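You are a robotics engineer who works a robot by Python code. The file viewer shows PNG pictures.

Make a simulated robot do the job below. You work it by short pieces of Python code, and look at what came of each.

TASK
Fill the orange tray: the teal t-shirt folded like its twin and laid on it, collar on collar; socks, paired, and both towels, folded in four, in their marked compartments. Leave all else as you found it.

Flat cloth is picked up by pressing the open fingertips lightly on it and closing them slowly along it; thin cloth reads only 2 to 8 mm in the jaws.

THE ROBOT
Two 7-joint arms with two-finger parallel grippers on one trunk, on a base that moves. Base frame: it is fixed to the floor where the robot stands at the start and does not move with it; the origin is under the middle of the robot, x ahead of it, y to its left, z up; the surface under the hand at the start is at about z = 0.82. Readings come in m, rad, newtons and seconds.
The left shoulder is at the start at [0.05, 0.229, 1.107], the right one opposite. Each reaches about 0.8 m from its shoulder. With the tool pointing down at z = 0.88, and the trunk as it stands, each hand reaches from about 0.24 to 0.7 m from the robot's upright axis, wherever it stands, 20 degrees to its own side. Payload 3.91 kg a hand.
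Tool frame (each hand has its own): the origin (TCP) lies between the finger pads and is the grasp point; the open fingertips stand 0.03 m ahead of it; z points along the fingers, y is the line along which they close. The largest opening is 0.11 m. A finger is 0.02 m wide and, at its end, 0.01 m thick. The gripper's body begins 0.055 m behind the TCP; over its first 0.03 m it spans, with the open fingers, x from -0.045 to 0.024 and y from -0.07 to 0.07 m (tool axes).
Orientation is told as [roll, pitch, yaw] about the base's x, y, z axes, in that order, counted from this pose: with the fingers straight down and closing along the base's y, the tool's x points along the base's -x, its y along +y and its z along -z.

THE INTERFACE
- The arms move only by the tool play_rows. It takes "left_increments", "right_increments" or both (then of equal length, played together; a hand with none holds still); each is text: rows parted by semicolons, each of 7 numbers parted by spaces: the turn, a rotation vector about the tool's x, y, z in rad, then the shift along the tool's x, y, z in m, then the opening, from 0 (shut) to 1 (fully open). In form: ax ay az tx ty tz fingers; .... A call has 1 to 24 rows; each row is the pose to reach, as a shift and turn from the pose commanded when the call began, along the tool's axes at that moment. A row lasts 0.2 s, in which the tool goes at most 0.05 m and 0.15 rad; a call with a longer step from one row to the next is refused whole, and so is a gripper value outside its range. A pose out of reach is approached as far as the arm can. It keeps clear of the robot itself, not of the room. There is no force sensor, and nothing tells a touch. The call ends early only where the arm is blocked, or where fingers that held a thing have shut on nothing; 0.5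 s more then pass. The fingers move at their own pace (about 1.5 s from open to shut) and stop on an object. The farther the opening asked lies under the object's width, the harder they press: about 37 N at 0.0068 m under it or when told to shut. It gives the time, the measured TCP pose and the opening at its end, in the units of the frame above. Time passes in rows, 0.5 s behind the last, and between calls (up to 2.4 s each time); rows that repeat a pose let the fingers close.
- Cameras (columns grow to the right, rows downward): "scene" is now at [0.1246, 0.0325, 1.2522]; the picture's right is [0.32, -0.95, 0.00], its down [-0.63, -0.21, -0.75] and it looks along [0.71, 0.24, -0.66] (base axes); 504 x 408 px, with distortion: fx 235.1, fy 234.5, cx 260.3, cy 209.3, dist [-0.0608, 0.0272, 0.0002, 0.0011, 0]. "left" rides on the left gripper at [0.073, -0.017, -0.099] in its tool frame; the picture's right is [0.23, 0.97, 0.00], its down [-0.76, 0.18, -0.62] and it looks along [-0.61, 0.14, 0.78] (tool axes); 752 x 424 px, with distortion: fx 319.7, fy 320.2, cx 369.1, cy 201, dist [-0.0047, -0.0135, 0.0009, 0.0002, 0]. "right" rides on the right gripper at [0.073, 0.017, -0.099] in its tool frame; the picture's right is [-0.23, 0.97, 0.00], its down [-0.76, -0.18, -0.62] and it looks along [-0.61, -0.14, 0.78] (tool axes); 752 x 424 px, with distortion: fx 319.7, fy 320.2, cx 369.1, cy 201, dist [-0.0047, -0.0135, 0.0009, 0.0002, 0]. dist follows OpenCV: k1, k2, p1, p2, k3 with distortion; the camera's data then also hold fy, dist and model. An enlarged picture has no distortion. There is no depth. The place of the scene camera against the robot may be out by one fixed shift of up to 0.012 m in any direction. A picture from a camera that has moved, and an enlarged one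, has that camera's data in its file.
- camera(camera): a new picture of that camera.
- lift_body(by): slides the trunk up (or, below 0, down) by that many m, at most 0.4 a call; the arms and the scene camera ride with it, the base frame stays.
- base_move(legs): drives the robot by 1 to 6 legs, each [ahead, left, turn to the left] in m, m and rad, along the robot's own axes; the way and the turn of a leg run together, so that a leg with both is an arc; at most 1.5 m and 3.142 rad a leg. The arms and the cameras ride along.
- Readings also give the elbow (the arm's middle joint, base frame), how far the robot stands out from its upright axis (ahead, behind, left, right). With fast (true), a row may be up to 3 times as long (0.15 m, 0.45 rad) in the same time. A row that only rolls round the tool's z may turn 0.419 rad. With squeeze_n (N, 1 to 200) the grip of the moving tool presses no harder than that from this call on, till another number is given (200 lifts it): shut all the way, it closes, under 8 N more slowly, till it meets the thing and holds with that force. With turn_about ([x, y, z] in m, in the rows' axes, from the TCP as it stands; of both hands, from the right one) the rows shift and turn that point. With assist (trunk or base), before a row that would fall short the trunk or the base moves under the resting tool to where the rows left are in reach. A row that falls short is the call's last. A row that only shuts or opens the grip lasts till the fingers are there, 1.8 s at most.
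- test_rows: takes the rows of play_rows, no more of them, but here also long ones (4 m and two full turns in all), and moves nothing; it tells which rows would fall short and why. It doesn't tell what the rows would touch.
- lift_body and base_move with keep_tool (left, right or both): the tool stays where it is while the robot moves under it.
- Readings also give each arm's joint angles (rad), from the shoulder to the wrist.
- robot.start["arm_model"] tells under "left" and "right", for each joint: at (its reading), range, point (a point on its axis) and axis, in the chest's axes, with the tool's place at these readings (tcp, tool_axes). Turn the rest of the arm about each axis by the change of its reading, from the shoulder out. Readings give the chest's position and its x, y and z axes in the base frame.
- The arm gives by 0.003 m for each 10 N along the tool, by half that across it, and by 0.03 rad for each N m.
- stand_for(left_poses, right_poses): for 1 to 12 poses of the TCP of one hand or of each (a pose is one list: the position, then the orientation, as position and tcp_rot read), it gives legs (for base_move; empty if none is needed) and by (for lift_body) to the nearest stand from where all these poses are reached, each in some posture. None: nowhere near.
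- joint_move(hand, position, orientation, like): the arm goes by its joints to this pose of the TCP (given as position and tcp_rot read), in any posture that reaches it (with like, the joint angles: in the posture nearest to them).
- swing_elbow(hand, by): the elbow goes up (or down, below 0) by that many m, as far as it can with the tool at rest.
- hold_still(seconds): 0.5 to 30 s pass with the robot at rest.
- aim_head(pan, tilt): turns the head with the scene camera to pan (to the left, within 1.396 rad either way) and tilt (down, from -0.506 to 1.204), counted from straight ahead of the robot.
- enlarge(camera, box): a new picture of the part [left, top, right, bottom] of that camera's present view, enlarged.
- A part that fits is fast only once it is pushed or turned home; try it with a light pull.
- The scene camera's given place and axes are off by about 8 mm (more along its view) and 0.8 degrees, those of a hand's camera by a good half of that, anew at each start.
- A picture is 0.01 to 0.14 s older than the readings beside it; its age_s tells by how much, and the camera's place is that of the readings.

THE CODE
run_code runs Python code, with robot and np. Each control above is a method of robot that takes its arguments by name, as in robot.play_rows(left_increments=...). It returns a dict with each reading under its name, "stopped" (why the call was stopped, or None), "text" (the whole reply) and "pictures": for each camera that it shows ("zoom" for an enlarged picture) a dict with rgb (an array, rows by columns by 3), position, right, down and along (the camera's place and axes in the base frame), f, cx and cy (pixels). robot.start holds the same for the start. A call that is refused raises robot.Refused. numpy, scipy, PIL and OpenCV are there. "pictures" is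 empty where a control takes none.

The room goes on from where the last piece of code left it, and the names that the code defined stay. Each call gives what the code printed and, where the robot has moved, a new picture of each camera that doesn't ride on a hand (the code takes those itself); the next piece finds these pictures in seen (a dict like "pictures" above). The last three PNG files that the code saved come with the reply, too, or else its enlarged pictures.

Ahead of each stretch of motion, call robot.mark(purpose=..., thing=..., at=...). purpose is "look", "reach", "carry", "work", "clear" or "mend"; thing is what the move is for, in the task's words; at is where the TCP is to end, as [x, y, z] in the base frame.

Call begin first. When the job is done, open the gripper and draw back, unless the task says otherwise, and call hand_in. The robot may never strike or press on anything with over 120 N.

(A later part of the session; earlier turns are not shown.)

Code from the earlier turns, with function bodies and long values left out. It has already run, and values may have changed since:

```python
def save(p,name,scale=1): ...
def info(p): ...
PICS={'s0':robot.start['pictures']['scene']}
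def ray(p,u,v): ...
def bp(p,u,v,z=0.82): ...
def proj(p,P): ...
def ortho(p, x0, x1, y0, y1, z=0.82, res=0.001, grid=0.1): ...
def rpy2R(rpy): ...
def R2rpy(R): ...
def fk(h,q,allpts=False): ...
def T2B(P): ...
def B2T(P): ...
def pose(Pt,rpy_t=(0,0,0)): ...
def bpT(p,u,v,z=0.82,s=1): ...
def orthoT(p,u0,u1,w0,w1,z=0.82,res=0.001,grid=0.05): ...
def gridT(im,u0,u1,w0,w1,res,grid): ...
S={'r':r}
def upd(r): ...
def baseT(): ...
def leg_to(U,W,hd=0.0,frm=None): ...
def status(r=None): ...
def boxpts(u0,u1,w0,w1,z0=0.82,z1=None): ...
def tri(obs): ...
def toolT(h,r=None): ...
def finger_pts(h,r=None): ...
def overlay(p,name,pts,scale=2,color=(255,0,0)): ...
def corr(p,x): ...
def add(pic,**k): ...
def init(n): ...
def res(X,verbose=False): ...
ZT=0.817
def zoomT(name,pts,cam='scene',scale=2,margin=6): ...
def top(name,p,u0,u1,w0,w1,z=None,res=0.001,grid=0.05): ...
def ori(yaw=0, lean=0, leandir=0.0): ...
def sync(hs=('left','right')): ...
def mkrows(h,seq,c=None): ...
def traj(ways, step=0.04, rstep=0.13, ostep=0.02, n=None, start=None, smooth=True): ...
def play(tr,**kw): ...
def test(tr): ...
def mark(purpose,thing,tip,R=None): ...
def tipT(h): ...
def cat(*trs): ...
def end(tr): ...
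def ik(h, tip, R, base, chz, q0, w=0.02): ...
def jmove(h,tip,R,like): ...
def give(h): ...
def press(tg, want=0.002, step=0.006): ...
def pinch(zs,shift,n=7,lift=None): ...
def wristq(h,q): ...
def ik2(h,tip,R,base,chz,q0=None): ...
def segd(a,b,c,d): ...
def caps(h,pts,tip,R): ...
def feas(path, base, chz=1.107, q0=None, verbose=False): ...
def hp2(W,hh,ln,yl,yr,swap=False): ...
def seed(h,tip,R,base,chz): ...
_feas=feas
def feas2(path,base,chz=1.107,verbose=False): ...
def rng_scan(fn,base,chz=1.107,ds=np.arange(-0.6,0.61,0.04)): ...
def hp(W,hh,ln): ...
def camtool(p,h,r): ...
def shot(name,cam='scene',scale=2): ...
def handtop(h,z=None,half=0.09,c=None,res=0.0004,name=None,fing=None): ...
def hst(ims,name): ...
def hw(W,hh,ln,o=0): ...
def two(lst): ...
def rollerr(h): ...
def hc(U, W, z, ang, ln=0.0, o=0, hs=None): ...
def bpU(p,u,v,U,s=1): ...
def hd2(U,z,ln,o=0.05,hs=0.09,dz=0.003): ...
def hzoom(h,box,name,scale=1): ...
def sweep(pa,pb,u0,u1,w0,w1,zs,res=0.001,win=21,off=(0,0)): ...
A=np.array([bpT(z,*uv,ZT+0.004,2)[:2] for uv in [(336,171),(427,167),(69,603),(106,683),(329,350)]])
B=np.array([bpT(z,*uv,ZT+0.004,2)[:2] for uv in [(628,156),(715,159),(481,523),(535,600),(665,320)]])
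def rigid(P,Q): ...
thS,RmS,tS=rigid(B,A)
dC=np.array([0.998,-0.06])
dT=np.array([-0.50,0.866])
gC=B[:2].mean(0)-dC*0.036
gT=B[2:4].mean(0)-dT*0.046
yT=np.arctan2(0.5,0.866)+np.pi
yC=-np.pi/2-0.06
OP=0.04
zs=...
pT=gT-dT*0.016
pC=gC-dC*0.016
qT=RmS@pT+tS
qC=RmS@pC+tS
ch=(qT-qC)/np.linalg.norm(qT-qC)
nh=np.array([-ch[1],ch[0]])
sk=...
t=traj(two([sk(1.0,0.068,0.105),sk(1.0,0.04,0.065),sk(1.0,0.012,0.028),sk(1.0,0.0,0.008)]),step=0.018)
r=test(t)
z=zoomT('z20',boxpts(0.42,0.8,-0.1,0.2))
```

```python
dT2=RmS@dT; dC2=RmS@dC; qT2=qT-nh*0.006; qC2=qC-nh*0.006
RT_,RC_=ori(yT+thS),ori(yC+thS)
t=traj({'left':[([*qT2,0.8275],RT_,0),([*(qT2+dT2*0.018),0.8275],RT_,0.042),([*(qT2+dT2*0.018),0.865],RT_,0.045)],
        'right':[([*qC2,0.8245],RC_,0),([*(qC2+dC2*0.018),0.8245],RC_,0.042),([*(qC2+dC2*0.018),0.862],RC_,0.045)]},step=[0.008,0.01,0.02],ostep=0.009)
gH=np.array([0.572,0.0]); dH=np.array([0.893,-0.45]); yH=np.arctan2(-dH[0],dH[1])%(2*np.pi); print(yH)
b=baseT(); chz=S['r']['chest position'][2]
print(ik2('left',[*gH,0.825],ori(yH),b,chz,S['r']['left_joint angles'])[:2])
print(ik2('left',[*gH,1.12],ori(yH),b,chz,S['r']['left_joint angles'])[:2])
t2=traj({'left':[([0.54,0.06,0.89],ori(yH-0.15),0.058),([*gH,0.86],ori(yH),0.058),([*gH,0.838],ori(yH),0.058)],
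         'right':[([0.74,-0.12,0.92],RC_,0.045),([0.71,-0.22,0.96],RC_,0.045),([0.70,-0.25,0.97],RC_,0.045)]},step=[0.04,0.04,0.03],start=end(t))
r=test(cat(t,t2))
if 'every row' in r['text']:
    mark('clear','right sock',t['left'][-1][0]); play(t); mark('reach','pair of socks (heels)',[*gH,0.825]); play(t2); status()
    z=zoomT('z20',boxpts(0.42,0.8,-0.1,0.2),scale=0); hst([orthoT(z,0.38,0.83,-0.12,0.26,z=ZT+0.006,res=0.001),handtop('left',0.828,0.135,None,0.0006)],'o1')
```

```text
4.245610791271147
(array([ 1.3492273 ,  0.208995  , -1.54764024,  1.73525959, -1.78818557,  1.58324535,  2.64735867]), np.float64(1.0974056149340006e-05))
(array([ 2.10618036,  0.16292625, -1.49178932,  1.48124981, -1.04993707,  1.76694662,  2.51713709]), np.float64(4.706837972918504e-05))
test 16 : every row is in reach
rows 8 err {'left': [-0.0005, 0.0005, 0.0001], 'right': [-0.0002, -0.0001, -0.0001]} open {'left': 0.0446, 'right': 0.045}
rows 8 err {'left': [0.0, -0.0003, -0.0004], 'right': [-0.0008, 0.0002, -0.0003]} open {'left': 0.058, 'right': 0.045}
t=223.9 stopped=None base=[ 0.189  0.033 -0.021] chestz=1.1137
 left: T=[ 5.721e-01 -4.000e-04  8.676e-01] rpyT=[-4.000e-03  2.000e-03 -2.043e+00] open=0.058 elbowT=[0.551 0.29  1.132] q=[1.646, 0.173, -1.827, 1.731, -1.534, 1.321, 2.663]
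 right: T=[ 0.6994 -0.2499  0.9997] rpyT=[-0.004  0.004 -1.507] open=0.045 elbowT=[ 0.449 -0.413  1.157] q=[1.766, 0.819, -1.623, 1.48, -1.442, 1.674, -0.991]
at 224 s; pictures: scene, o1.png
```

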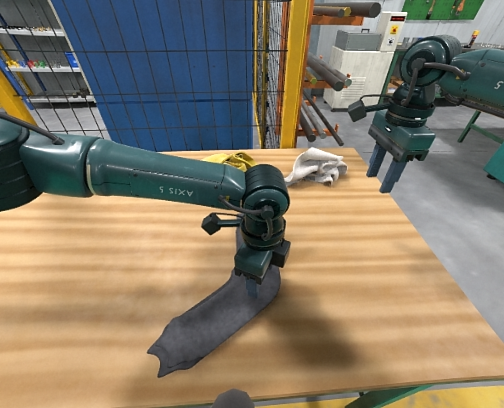

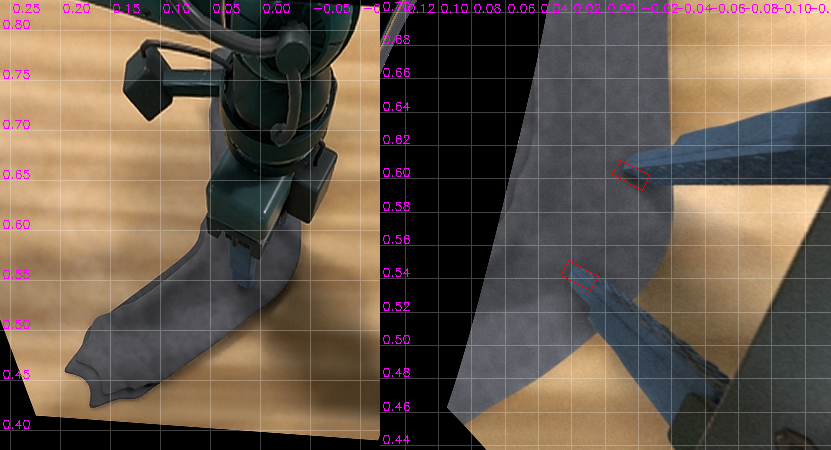

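```python
gH=np.array([0.573,0.009])
zs=press({'left':([*gH,0.8225],ori(yH),0.058)},want=0.003,step=0.008); print(zs)
mark('carry','pair of socks',[0.68,1.39,0.85])
pinch(zs,{'left':[0,0]},n=8,lift={'left':[0,0,0.03]})
if S['r']['left_opening']>0.003:
    t=traj({'left':[([0.585,0.045,0.96],ori(yH),0),([0.60,0.10,1.07],ori(yH-0.1),0),([0.63,0.20,1.14],ori(yH-0.2,0.15,0),0)]},step=0.03)
    r=test(t)
    if 'every row' in r['text']: play(t)
status(); p=shot('s8'); a=shot('hl1','left',1)
```

```text
rows 3 err {'left': [0.0005, -0.0017, 0.0037]} open {'left': 0.058}
{'left': np.float64(0.8232003749984987)}
STOP/ERR stopped in row 8 (left hand): the held thing left the tool; the commanded pose is now the measured one {'left': array([ 0.00110572, -0.0005317 , -0.0262001 ])}
time: 228.7
left_position: [0.5548, 0.1474, 0.857]
left_tcp_rot: [0.003, 0.003, -1.789]
left_opening: 0.0094
left_joint angles: [1.63, 0.197, -1.847, 1.747, -1.562, 1.304, 2.669]
left_elbow: [0.462, 0.422, 1.126]
right_position: [0.739, -0.0729, 1.0]
right_tcp_rot: [-0.004, 0.002, -1.262]
right_opening: 0.045
right_joint angles: [1.766, 0.817, -1.623, 1.478, -1.442, 1.676, -0.991]
right_elbow: [0.5369, -0.2921, 1.1572]
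left joints allow a turn about the tool's z of: [5.585, -0.349]
trunk travel left (down, up): [-0.334, 0.169]
robot x, y, heading: [0.1749, 0.0779, 0.224]
stands out: [0.58, 0.3, 0.32, 0.5]
chest position: [0.1727, 0.0782, 1.1136]
chest axes: [[0.9751, 0.2216, 0.0001], [-0.2216, 0.9751, 0.0], [-0.0001, -0.0001, 1.0]]
head pan, tilt: [-0.049, 0.738]
stopped in row 8 (left hand): the held thing left the tool; the commanded pose is now the measured one
test 13 : every row is in reach
rows 13 err {'left': [-0.0003, 0.0002, -0.0005]} open {'left': 0.0065}
t=231.9 stopped=None base=[ 0.188  0.033 -0.021] chestz=1.1135
 left: T=[0.6254 0.2002 1.1692] rpyT=[ 0.113  0.089 -2.233] open=0.0065 elbowT=[0.451 0.442 1.256] q=[2.182, 0.7, -1.587, 1.682, -1.18, 1.81, 1.951]
 right: T=[ 0.6992 -0.2501  0.9997] rpyT=[-0.004  0.002 -1.507] open=0.045 elbowT=[ 0.45  -0.414  1.156] q=[1.766, 0.817, -1.623, 1.478, -1.442, 1.676, -0.991]
at 233 s; pictures: scene, s8.png, hl1.png
```

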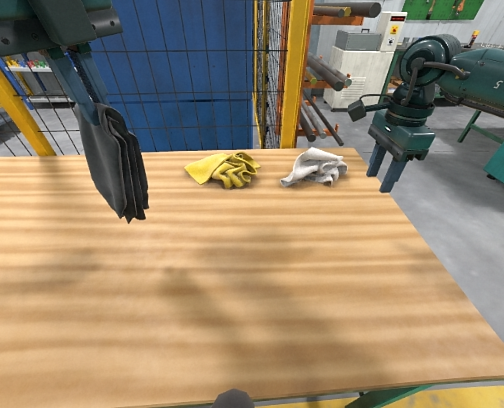

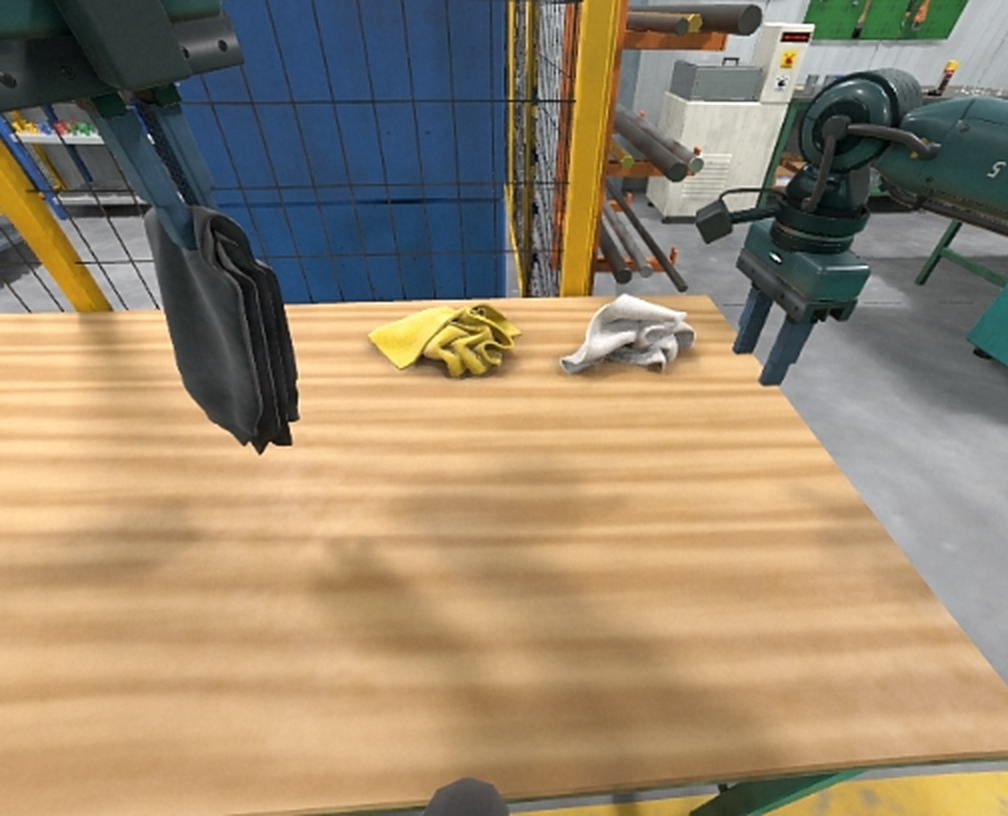

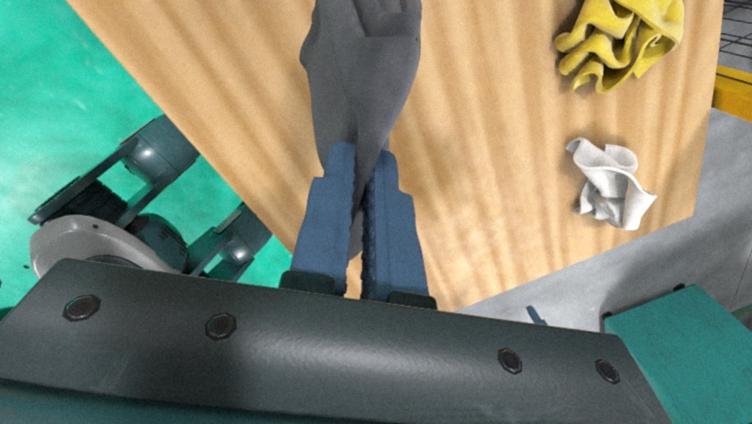

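```python
zy=hzoom('left',[540,0,720,101],'zy',1.3); zw=hzoom('left',[525,125,725,238],'zw',1.3)
z=zoomT('z23',[[0.63,0.2,1.15],[0.6,0.3,0.9],[0.7,0.12,0.88],[0.63,0.25,1.15]],margin=10)
```

```text
at 234 s; pictures: zy.png, zw.png, z23.png
```

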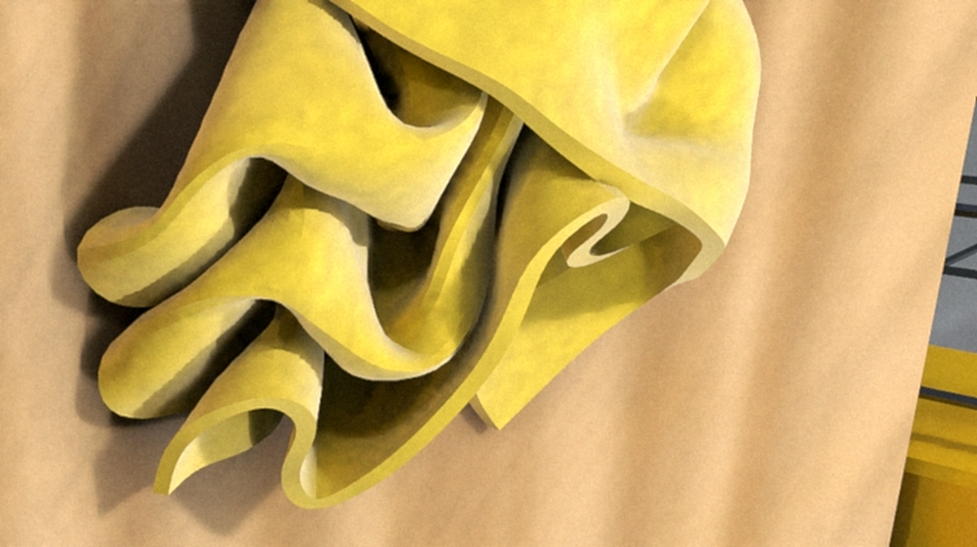

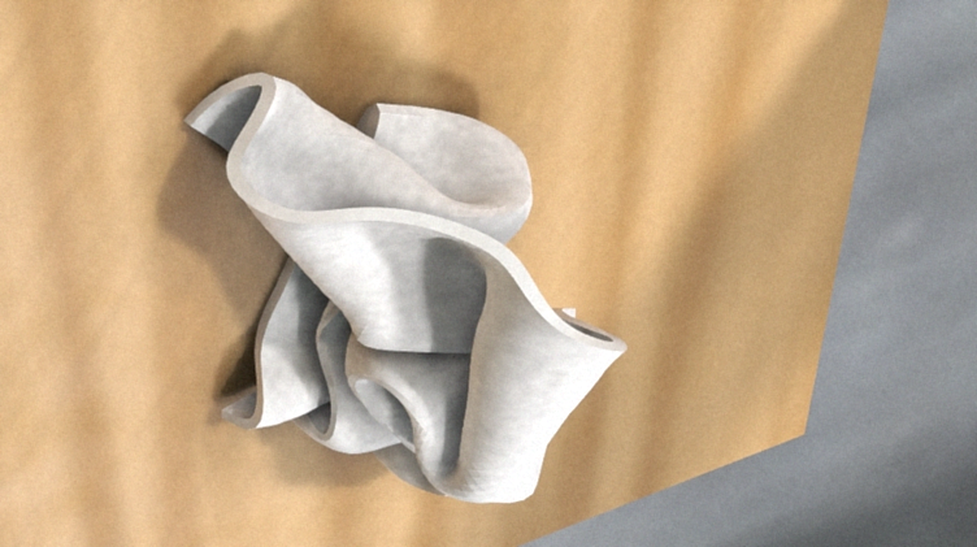

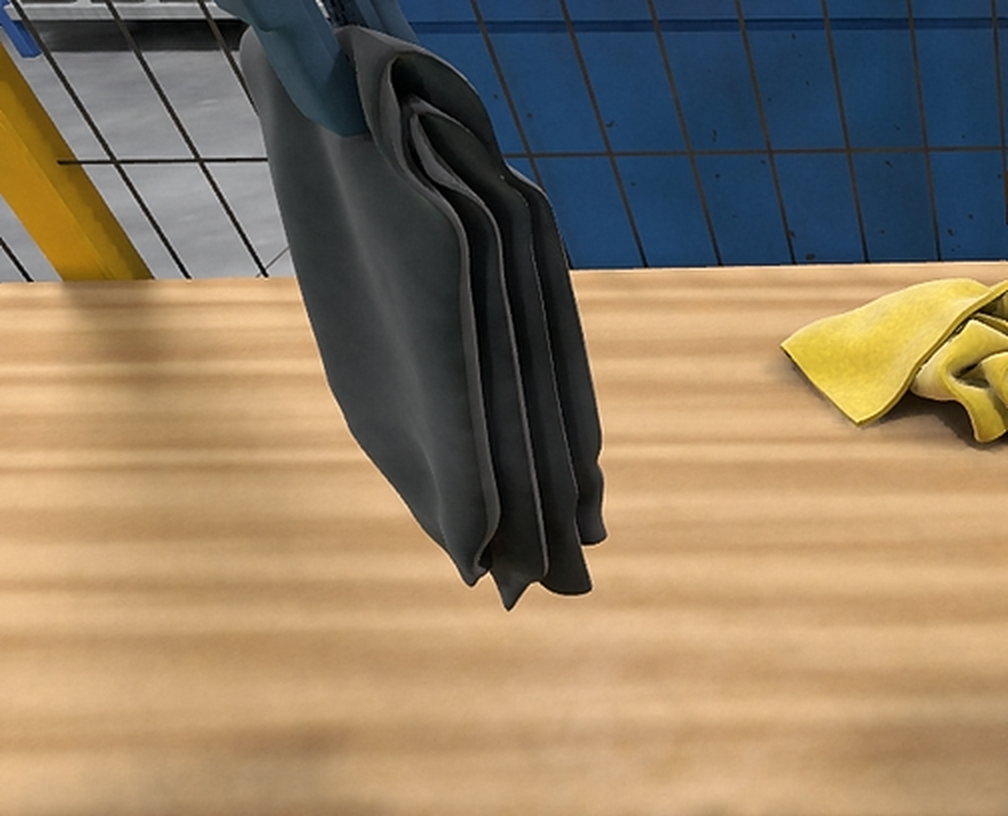

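```python
mark('carry','pair of socks',[0.785,1.405,0.85])
r=upd(robot.base_move(legs=[leg_to(0.205,1.21)])); sync(); status()
yS=4.05
t=traj({'left':[([0.665,1.50,1.11],ori(yS),0),([0.675,1.515,1.075],ori(yS),0)]},step=0.025)
r=test(t)
if 'every row' in r['text']: play(t)
upd(robot.aim_head(pan=0.35,tilt=0.70))
z=zoomT('z23',boxpts(0.63,0.86,1.33,1.6,ZT,1.05)); a=shot('hl1','left',1.3)
```

```text
t=244.5 stopped=None base=[ 0.207  1.223 -0.003] chestz=1.1134
 left: T=[0.6429 1.3986 1.1686] rpyT=[ 0.112  0.091 -2.217] open=0.0065 elbowT=[0.465 1.637 1.256] q=[2.18, 0.698, -1.588, 1.682, -1.182, 1.81, 1.953]
 right: T=[0.7238 0.9504 1.0001] rpyT=[-0.004  0.002 -1.491] open=0.045 elbowT=[0.477 0.783 1.157] q=[1.766, 0.817, -1.623, 1.478, -1.442, 1.676, -0.991]
test 6 : every row is in reach
rows 6 err {'left': [-0.0001, -0.0008, -0.0005]} open {'left': 0.0065}
at 248 s; pictures: scene, z23.png, hl1.png
```

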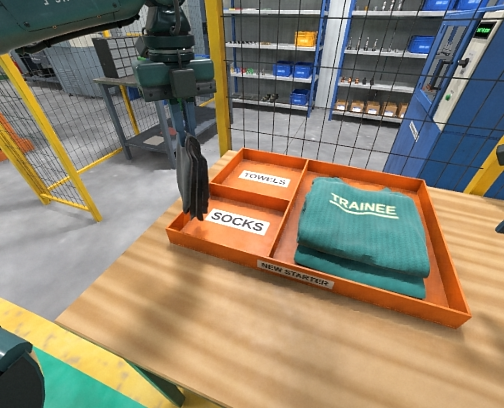

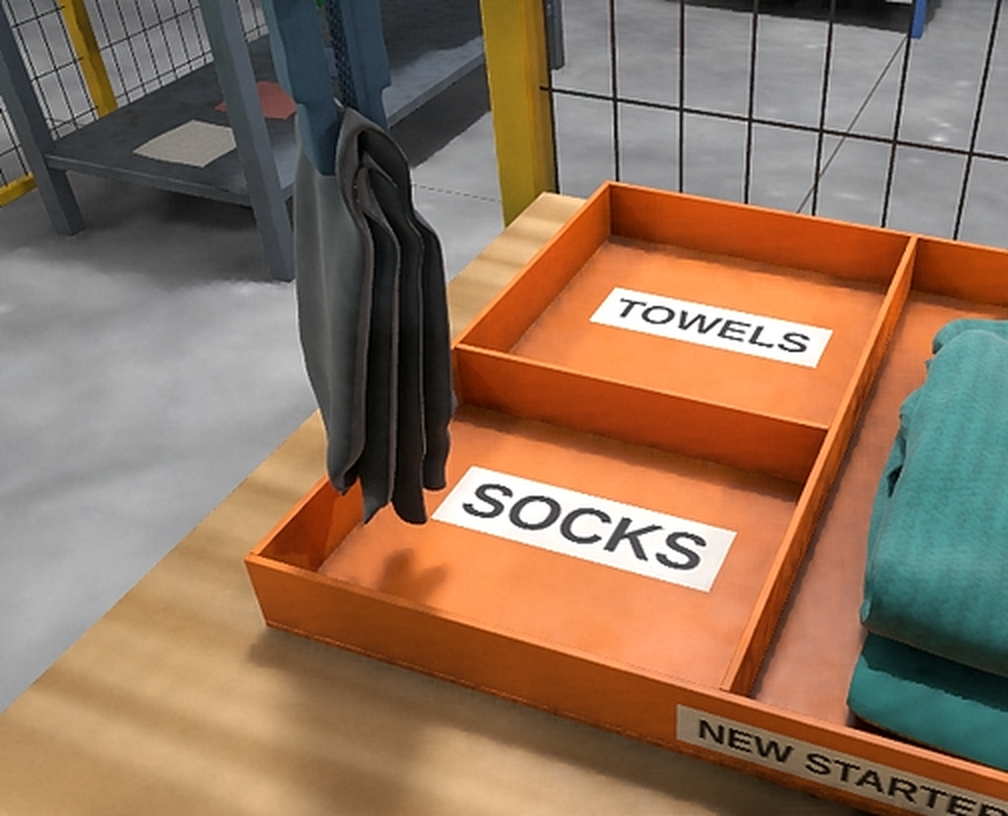

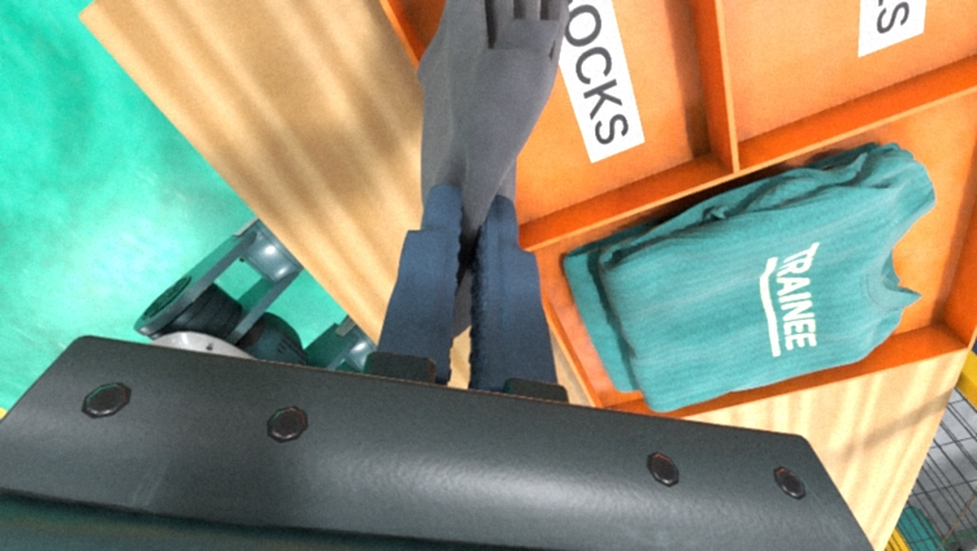

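```python
z=PICS['z23']
for zz in [0.875,0.885,0.895]: print(zz,[bpT(z,*uv,zz,2).round(3).tolist() for uv in [(420,523),(367,523),(343,493),(440,488)]])
dl=np.arctan2(0.85,-0.53)
t=traj({'left':[([0.68,1.515,1.03],ori(yS),0),([0.692,1.505,1.005],ori(yS,0.05,dl),0),([0.73,1.465,0.955],ori(yS,0.2,dl),0),([0.765,1.425,0.895],ori(yS,0.32,dl),0),([0.782,1.405,0.853],ori(yS,0.38,dl),0)]},step=0.016)
r=test(t)
if 'every row' in r['text']:
    play(t); status()
    z=zoomT('z23',boxpts(0.63,0.86,1.33,1.6,ZT,0.9)); a=shot('hl1','left',1.3)
```

```text
0.875 [[0.682, 1.523, 0.875], [0.673, 1.548, 0.875], [0.688, 1.572, 0.875], [0.709, 1.527, 0.875]]
0.885 [[0.673, 1.516, 0.885], [0.664, 1.541, 0.885], [0.679, 1.564, 0.885], [0.7, 1.52, 0.885]]
0.895 [[0.664, 1.509, 0.895], [0.655, 1.533, 0.895], [0.67, 1.556, 0.895], [0.69, 1.513, 0.895]]
test 18 : every row is in reach
rows 18 err {'left': [0.0003, -0.0003, 0.0001]} open {'left': 0.0065}
t=251.7 stopped=None base=[ 0.207  1.223 -0.003] chestz=1.1131
 left: T=[0.788  1.3954 0.881 ] rpyT=[-0.35   0.129 -2.254] open=0.0065 elbowT=[0.567 1.478 1.123] q=[1.632, 0.14, -2.007, 0.759, -1.372, 1.665, 1.491]
 right: T=[0.7238 0.9502 1.0002] rpyT=[-0.004  0.002 -1.491] open=0.045 elbowT=[0.477 0.783 1.156] q=[1.768, 0.817, -1.623, 1.478, -1.442, 1.677, -0.991]
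at 252 s; pictures: scene, z23.png, hl1.png
```

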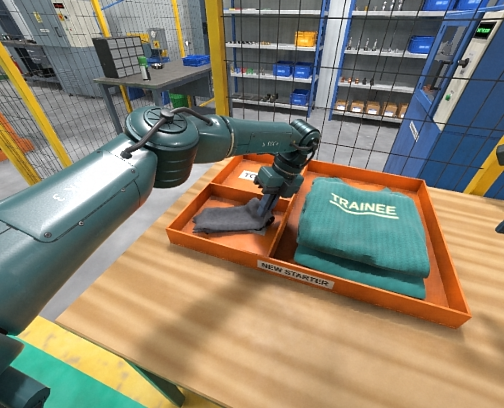

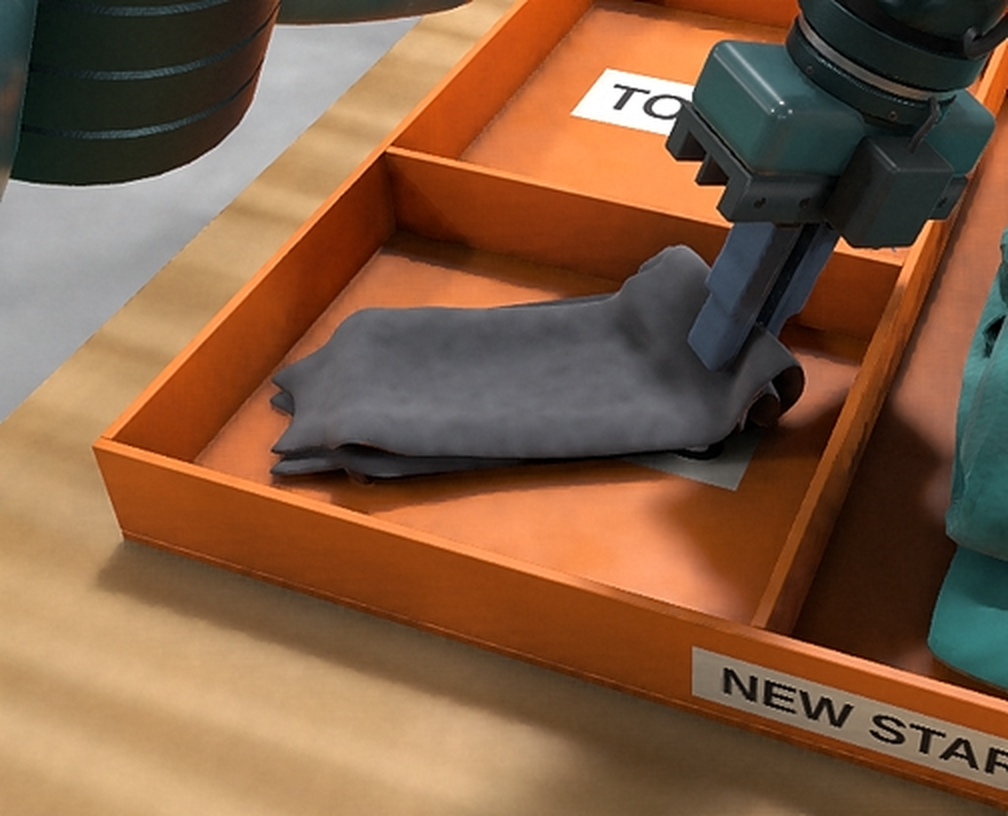

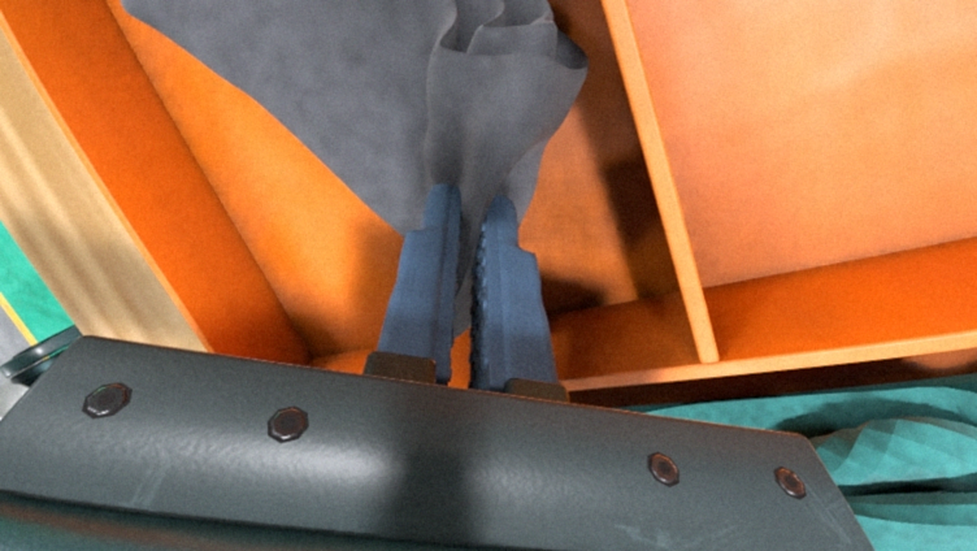

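```python
t=traj({'left':[([0.774,1.402,0.850],ori(yS,0.4,dl),0),([0.777,1.398,0.853],ori(yS,0.4,dl),0.032),([0.792,1.378,0.905],ori(yS,0.36,dl),0.035),([0.70,1.40,0.98],ori(3.6,0.1,dl),0.04),([0.60,1.46,0.99],ori(np.pi),0.04)]},step=[0.01,0.01,0.02,0.04,0.045],ostep=0.012)
mark('clear','pair of socks',t['left'][-1][0])
r=test(t)
if 'every row' in r['text']:
    play(t); status()
    z=zoomT('z23',boxpts(0.63,0.9,1.3,1.6,ZT,0.88)); a=shot('hl1','left',1.3)
```

```text
test 15 : every row is in reach
rows 15 err {'left': [-0.0, -0.0008, 0.0004]} open {'left': 0.04}
t=255.3 stopped=None base=[ 0.207  1.223 -0.003] chestz=1.1136
 left: T=[0.5998 1.4591 1.0204] rpyT=[-3.000e-03  5.000e-03  3.137e+00] open=0.04 elbowT=[0.427 1.704 1.186] q=[2.0, 1.005, -1.752, 2.037, -1.292, 1.632, 1.019]
 right: T=[0.7238 0.95   1.    ] rpyT=[-0.004  0.002 -1.491] open=0.045 elbowT=[0.477 0.783 1.157] q=[1.766, 0.817, -1.623, 1.478, -1.442, 1.676, -0.991]
at 255 s; pictures: scene, z23.png, hl1.png
```

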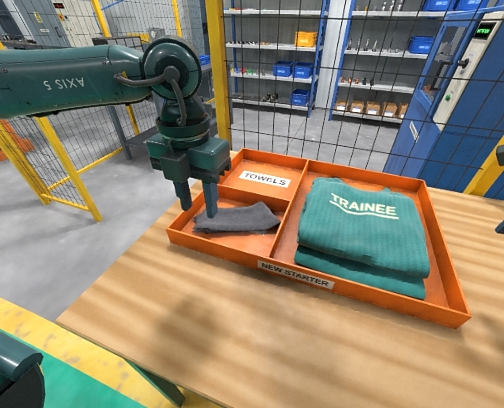

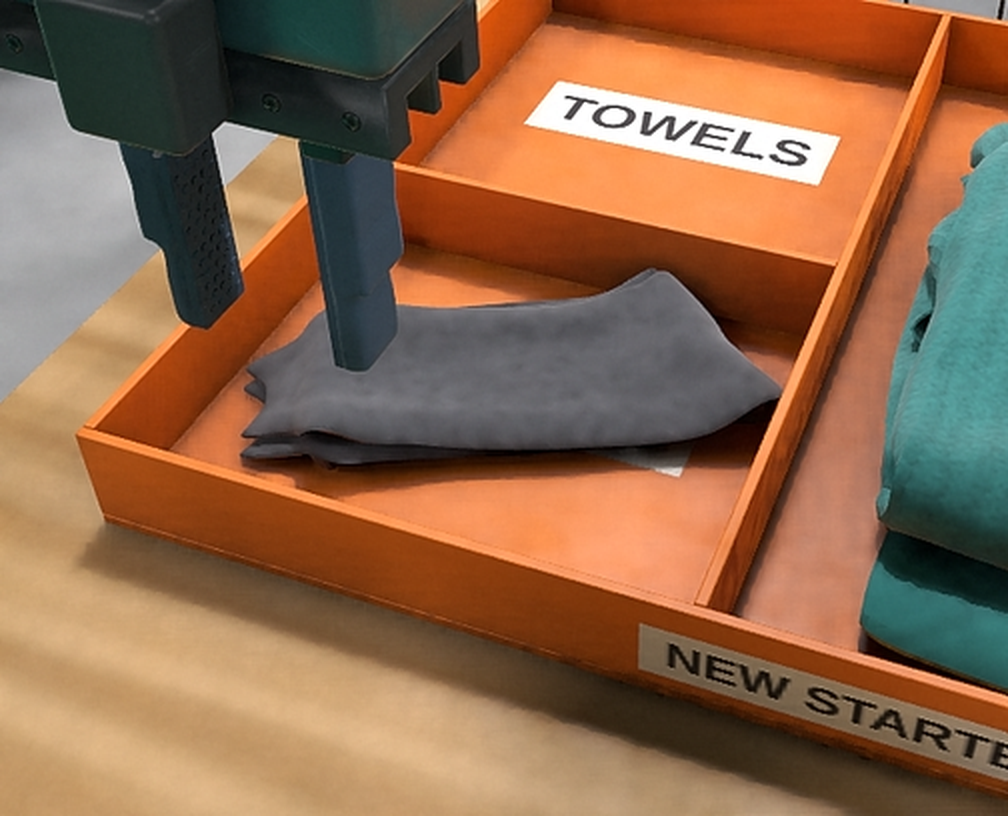

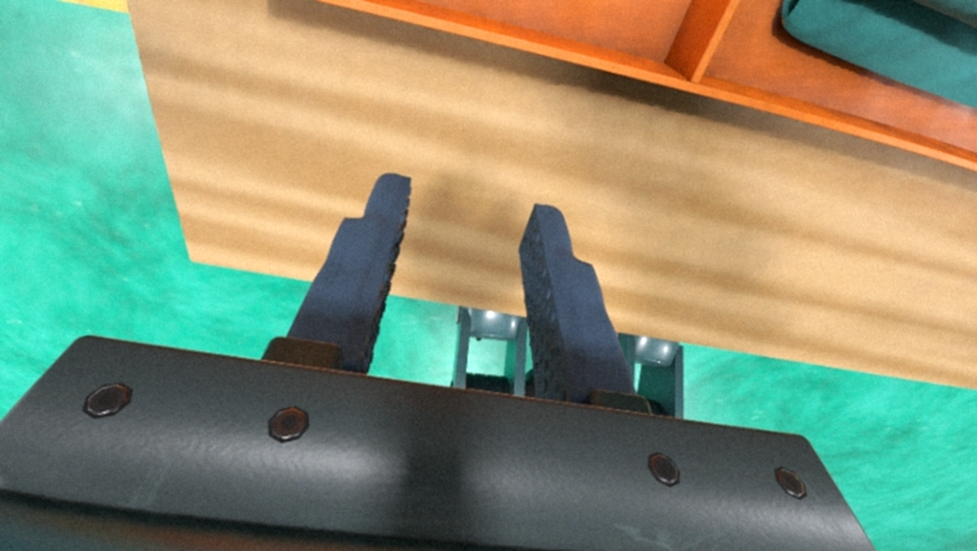

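```python
z21,z22,z5,zy,zw=[PICS[k] for k in ('z21','z22','z5','zy','zw')]
YP={}
for nm,o in [('C1',[(z21,335,574,2),(z5,125,474,2)]),('C2',[(z21,928,405,2),(z5,452,397,2),(zy,499,428,1.3)]),('C3',[(z21,826,550,2),(z5,388,456,2),(zy,166,492,1.3)]),('Lfold',[(z21,175,412,2),(z5,39,398,2)]),('top',[(z21,748,256,2),(z5,340,309,2),(zy,718,245,1.3)]),('loop3',[(z21,884,462,2),(z5,421,414,2),(zy,312,503,1.3)]),('curl',[(z21,668,286,2),(z5,299,321,2),(zy,618,198,1.3)])]:
    YP[nm]=tri(o); print(nm,*YP[nm])
for nm,o in [('W1',[(z22,216,643,2),(z5,574,487,2),(zw,186,122,1.3)]),('W1loop',[(z22,168,570,2),(z5,548,448,2),(zw,265,75,1.3)]),('W2',[(z22,668,620,2),(zw,224,412,1.3)]),('Wtop',[(z22,478,251,2),(z5,711,272,2),(zw,626,347,1.3)]),('Wr',[(z22,778,343,2),(zw,532,497,1.3)])]:
    YP[nm]=tri(o); print(nm,*YP[nm])
for zz in [0.82,0.84,0.86]: print(zz,bpT(zw,378,104,zz,1.3).round(3),bpT(zw,574,310,zz,1.3).round(3))
hst([orthoT(zy,0.84,1.1,-0.06,0.2,z=0.85,res=0.0005,grid=0.02),orthoT(zw,0.84,1.1,-0.32,-0.06,z=0.85,res=0.0005,grid=0.02)],'o1')
```

```text
C1 [0.9164 0.1584 0.8248] [0.0001 0.0001]
C2 [ 1.0193 -0.0352  0.8187] [0.0035 0.0039 0.0073]
C3 [0.9089 0.005  0.8364] [0.0032 0.0031 0.0061]
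Lfold [1.0001 0.2189 0.8329] [0.0003 0.0003]
top [1.0223 0.0279 0.8767] [0.0036 0.006  0.0076]
loop3 [ 0.9456 -0.0151  0.8437] [0.0031 0.0033 0.0063]
curl [0.9944 0.053  0.8807] [0.0025 0.0039 0.0055]
W1 [ 0.8989 -0.1015  0.8184] [0.0037 0.0035 0.0071]
W1loop [ 0.9208 -0.0877  0.8312] [0.0032 0.0026 0.0056]
W2 [ 0.9008 -0.2497  0.8225] [0.0065 0.0065]
Wtop [ 0.9806 -0.1897  0.9103] [0.0044 0.0046 0.0084]
Wr [ 0.9845 -0.3017  0.875 ] [0.0078 0.0078]
0.82 [ 0.973 -0.138  0.82 ] [ 1.053 -0.287  0.82 ]
0.84 [ 0.958 -0.12   0.84 ] [ 1.035 -0.262  0.84 ]
0.86 [ 0.944 -0.102  0.86 ] [ 1.016 -0.237  0.86 ]
at 255 s; pictures: o1.png
```

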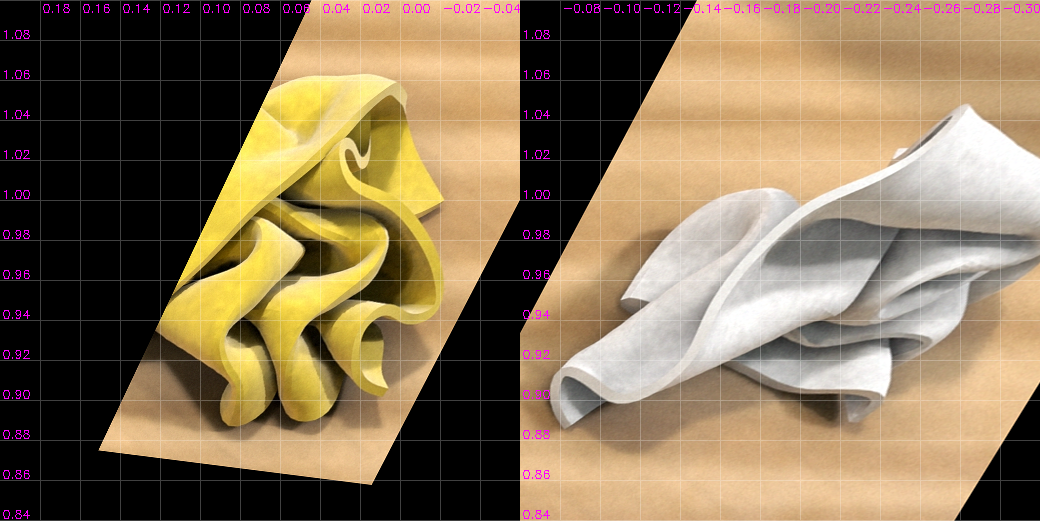

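```python
status()
import inspect
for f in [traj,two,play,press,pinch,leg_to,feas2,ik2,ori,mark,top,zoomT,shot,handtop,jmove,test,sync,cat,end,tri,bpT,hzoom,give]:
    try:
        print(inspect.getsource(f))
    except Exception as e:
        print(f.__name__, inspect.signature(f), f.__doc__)
```

```text
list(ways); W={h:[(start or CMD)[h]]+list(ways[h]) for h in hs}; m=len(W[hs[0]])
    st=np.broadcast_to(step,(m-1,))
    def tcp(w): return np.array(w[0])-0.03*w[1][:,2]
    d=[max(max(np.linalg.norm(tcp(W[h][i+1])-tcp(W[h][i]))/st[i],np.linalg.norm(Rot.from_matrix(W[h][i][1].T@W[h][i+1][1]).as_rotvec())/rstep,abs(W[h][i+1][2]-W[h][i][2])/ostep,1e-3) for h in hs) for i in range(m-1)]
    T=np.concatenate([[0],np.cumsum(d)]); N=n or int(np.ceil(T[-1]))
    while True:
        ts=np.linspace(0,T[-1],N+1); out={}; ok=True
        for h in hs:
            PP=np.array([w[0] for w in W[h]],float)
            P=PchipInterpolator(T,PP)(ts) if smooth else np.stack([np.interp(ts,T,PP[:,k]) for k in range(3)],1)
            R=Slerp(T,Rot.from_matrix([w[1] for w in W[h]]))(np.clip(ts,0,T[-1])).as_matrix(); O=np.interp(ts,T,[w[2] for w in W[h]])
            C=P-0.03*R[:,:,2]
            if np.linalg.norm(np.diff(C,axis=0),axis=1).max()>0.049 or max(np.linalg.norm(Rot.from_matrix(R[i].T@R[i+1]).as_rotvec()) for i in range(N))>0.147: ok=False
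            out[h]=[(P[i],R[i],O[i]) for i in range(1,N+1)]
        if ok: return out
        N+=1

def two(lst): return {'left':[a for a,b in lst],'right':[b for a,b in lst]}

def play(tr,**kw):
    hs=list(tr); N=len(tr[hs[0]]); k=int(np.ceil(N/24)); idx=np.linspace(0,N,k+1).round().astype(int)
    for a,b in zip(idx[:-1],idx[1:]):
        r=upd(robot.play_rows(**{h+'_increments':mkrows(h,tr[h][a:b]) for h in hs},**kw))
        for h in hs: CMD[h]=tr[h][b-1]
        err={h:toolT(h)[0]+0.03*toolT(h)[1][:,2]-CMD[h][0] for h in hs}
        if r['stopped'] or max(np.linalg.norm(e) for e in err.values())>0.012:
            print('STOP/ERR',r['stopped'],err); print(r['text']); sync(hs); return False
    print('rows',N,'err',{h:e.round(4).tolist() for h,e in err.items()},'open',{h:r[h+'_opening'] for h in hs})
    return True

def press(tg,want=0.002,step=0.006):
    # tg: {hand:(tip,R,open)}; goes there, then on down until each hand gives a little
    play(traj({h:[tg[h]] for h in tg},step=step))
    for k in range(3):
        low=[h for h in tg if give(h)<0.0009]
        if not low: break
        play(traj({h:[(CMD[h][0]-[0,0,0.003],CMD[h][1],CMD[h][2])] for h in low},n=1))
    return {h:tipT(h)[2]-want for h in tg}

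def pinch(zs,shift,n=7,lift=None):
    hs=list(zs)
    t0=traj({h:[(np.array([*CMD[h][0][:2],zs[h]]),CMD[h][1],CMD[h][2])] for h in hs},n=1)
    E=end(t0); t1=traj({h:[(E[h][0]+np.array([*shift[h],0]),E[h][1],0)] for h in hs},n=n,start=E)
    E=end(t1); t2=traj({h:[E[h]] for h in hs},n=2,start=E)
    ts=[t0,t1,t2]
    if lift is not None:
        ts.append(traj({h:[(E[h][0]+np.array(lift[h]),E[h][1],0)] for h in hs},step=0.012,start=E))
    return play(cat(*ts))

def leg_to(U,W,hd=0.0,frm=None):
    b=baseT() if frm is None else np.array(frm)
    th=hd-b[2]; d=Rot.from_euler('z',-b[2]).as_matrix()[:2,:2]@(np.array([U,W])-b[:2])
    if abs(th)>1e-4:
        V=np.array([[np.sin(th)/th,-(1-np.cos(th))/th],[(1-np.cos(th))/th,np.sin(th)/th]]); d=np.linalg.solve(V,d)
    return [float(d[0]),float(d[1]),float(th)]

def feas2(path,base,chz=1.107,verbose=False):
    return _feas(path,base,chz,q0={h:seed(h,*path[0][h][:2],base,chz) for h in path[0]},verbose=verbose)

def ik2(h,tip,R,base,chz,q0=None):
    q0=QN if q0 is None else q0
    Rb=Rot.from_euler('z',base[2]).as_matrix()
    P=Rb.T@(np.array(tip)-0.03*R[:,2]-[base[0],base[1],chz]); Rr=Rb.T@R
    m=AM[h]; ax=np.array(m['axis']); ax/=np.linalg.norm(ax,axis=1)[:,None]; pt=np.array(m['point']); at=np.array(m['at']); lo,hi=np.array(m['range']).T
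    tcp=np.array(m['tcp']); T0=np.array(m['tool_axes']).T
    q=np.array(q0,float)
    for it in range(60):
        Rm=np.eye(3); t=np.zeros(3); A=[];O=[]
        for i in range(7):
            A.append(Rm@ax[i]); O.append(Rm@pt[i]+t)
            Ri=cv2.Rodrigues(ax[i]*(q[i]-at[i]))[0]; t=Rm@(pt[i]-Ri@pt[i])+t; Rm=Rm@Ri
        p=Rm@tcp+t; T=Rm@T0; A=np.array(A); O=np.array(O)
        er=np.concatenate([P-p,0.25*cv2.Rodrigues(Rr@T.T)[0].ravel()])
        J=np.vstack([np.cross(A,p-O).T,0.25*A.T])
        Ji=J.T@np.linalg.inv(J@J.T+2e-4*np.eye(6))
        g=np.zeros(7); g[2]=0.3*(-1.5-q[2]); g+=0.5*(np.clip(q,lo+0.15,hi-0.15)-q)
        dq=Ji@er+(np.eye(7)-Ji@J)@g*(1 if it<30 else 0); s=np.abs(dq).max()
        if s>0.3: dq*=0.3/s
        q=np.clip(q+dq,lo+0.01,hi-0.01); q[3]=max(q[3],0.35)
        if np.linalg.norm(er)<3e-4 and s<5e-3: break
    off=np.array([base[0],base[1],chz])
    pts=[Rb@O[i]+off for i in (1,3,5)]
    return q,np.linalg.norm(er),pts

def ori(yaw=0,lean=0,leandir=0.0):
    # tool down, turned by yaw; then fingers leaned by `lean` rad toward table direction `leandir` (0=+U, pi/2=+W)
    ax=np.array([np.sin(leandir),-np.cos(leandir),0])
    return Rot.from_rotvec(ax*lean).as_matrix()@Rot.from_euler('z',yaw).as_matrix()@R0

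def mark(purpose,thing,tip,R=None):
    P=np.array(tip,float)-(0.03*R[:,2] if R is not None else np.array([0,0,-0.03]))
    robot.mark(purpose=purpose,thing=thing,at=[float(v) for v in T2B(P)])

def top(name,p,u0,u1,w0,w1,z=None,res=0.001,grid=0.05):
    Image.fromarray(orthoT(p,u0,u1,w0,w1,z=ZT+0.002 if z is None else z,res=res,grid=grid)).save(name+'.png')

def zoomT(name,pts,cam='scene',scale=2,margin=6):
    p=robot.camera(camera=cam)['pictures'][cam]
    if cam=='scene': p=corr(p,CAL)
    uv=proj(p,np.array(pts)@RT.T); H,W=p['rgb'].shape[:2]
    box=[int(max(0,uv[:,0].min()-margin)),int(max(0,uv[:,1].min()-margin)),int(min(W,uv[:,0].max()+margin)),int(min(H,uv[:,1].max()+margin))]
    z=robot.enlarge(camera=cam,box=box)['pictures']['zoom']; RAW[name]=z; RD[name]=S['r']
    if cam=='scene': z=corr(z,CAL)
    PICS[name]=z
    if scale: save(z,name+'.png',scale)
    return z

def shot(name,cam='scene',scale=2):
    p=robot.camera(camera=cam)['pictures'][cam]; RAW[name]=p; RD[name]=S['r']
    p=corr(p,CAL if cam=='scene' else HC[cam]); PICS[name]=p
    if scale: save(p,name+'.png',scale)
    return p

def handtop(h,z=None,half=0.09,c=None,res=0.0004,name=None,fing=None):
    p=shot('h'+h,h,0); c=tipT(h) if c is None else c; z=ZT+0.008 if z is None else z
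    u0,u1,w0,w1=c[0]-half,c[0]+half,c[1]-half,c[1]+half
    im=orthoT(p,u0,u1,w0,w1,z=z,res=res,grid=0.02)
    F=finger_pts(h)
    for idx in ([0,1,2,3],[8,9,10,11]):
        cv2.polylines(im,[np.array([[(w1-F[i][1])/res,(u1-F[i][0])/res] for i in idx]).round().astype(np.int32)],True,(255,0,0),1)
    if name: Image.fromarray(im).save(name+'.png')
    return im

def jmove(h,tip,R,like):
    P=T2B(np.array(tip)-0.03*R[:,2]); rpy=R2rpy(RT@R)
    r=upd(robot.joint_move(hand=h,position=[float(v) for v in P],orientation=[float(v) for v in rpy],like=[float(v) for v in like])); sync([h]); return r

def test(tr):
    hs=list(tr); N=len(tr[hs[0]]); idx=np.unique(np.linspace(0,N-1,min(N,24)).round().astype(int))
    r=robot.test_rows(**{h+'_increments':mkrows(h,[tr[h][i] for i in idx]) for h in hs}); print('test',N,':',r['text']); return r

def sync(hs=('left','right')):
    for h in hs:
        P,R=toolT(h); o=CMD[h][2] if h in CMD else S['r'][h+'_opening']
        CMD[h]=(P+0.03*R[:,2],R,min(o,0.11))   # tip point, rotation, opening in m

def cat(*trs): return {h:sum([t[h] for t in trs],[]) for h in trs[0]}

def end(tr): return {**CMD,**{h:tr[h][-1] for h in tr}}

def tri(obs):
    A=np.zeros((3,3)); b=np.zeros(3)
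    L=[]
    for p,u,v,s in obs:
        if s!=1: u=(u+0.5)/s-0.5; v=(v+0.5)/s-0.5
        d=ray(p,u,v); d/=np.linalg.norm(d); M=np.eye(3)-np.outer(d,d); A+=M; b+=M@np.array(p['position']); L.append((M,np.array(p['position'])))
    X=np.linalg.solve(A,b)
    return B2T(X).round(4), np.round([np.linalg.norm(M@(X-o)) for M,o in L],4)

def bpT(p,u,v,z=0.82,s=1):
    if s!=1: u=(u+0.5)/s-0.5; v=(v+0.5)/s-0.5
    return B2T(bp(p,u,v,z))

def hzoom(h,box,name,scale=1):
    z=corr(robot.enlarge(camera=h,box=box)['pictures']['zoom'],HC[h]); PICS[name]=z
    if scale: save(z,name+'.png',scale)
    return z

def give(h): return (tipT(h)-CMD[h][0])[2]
at 255 s; pictures: none, as the robot has not moved
```

```python
status()
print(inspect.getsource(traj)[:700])
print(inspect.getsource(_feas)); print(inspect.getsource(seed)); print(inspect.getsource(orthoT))
shot('s100','scene',2)
```

```text
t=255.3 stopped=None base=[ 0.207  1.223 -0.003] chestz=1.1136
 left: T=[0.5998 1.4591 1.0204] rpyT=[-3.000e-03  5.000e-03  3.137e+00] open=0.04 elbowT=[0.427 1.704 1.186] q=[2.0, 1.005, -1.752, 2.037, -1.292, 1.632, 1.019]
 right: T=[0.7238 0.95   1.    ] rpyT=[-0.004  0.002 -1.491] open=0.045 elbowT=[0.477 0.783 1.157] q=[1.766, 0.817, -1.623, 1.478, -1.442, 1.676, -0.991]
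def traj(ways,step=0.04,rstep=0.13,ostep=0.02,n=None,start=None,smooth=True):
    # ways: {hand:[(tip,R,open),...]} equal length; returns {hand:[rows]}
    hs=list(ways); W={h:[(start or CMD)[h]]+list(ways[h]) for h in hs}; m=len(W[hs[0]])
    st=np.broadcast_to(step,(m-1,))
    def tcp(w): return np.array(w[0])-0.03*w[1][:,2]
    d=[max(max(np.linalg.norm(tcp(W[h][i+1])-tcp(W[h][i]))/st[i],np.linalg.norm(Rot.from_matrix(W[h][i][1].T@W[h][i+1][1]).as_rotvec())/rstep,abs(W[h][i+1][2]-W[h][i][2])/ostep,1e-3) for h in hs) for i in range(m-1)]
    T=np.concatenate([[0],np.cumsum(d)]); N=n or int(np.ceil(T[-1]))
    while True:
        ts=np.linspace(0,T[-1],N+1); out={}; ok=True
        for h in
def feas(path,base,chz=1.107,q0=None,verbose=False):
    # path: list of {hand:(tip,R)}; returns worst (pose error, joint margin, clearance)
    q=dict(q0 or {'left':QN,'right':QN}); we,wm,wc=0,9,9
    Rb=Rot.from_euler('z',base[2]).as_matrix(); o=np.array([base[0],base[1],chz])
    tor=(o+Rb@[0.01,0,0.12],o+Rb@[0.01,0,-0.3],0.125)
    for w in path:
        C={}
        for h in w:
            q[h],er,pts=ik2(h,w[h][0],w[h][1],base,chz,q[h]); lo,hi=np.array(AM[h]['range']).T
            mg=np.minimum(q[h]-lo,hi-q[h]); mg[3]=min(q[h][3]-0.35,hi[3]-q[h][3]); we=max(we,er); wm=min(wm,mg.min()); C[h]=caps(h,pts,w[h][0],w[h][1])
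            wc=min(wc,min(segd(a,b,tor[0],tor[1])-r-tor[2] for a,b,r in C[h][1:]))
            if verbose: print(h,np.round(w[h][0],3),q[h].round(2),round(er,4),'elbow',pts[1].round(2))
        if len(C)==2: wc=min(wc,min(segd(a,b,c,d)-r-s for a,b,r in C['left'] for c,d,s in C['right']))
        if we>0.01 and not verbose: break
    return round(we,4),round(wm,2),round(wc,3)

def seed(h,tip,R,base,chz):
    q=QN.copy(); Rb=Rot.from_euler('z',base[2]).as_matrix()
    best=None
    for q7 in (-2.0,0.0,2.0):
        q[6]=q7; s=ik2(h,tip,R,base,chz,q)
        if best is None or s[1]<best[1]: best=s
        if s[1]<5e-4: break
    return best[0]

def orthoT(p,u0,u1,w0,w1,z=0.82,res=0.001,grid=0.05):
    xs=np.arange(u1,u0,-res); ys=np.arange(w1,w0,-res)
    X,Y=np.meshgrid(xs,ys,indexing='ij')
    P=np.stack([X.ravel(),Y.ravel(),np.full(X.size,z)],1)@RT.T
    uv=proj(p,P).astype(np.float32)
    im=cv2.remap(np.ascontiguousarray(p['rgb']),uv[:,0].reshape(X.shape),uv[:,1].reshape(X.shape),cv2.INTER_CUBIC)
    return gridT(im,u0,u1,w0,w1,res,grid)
at 255 s; pictures: s100.png
```

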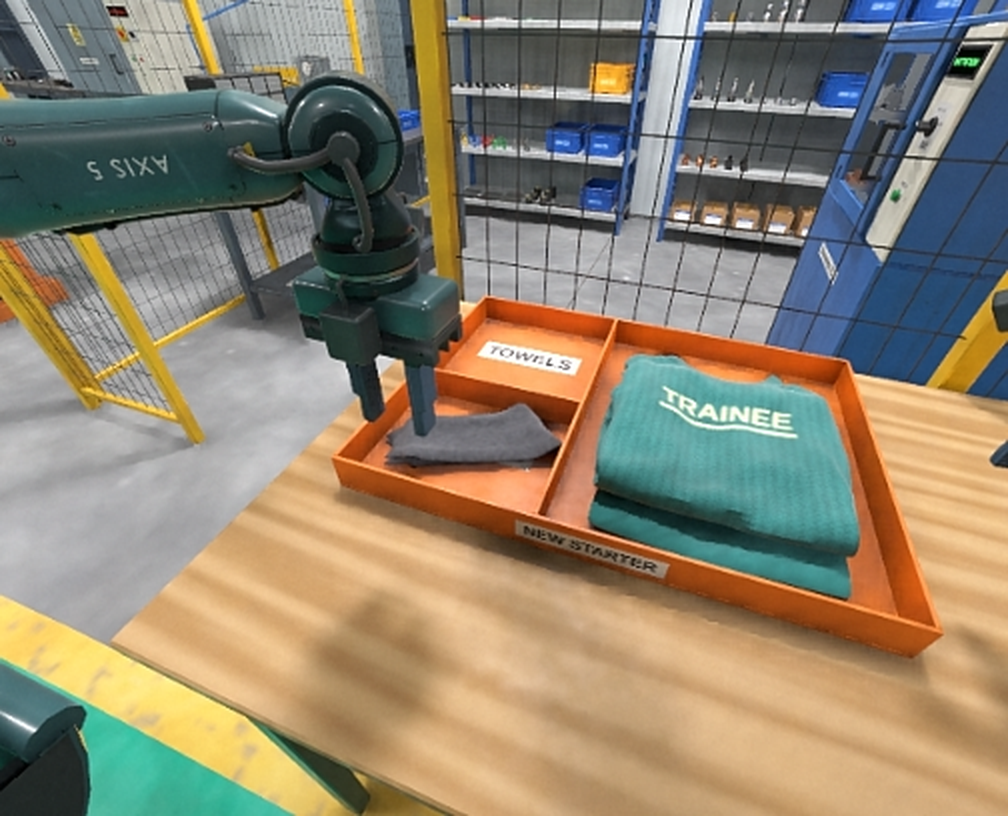

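```python
print(list(PICS.keys()))
for n in ['z21','z22','z5','zy','zw']:
    p=PICS[n]; print(n,p['rgb'].shape,B2T(np.array(p['position'])).round(3))
save(PICS['z5'],'a.png',2); save(PICS['zy'],'b.png',2); save(PICS['zw'],'c.png',2)
```

```text
['s0', 's1', 'z1', 'z2', 'z3', 'z4', 's2', 'z5', 'z6', 's3', 's4', 'z7', 'z8', 'z9', 's5', 'z10', 'z11', 'z12', 'z13', 's6', 'hl1', 'hr1', 'z14', 'z15', 'z16', 'z17', 's7', 'hleft', 'hright', 's8', 's9', 'zr', 'zl', 'za', 'zb', 'z20', 'z21', 'z22', 'zy', 'zw', 'z23', 's100']
z21 (408, 504, 3) [0.328 0.025 1.247]
z22 (408, 504, 3) [0.328 0.025 1.247]
z5 (408, 504, 3) [ 0.139 -0.018  1.24 ]
zy (421, 752, 3) [0.65  0.266 1.265]
zw (421, 752, 3) [0.65  0.266 1.265]
at 255 s; pictures: a.png, b.png, c.png
```

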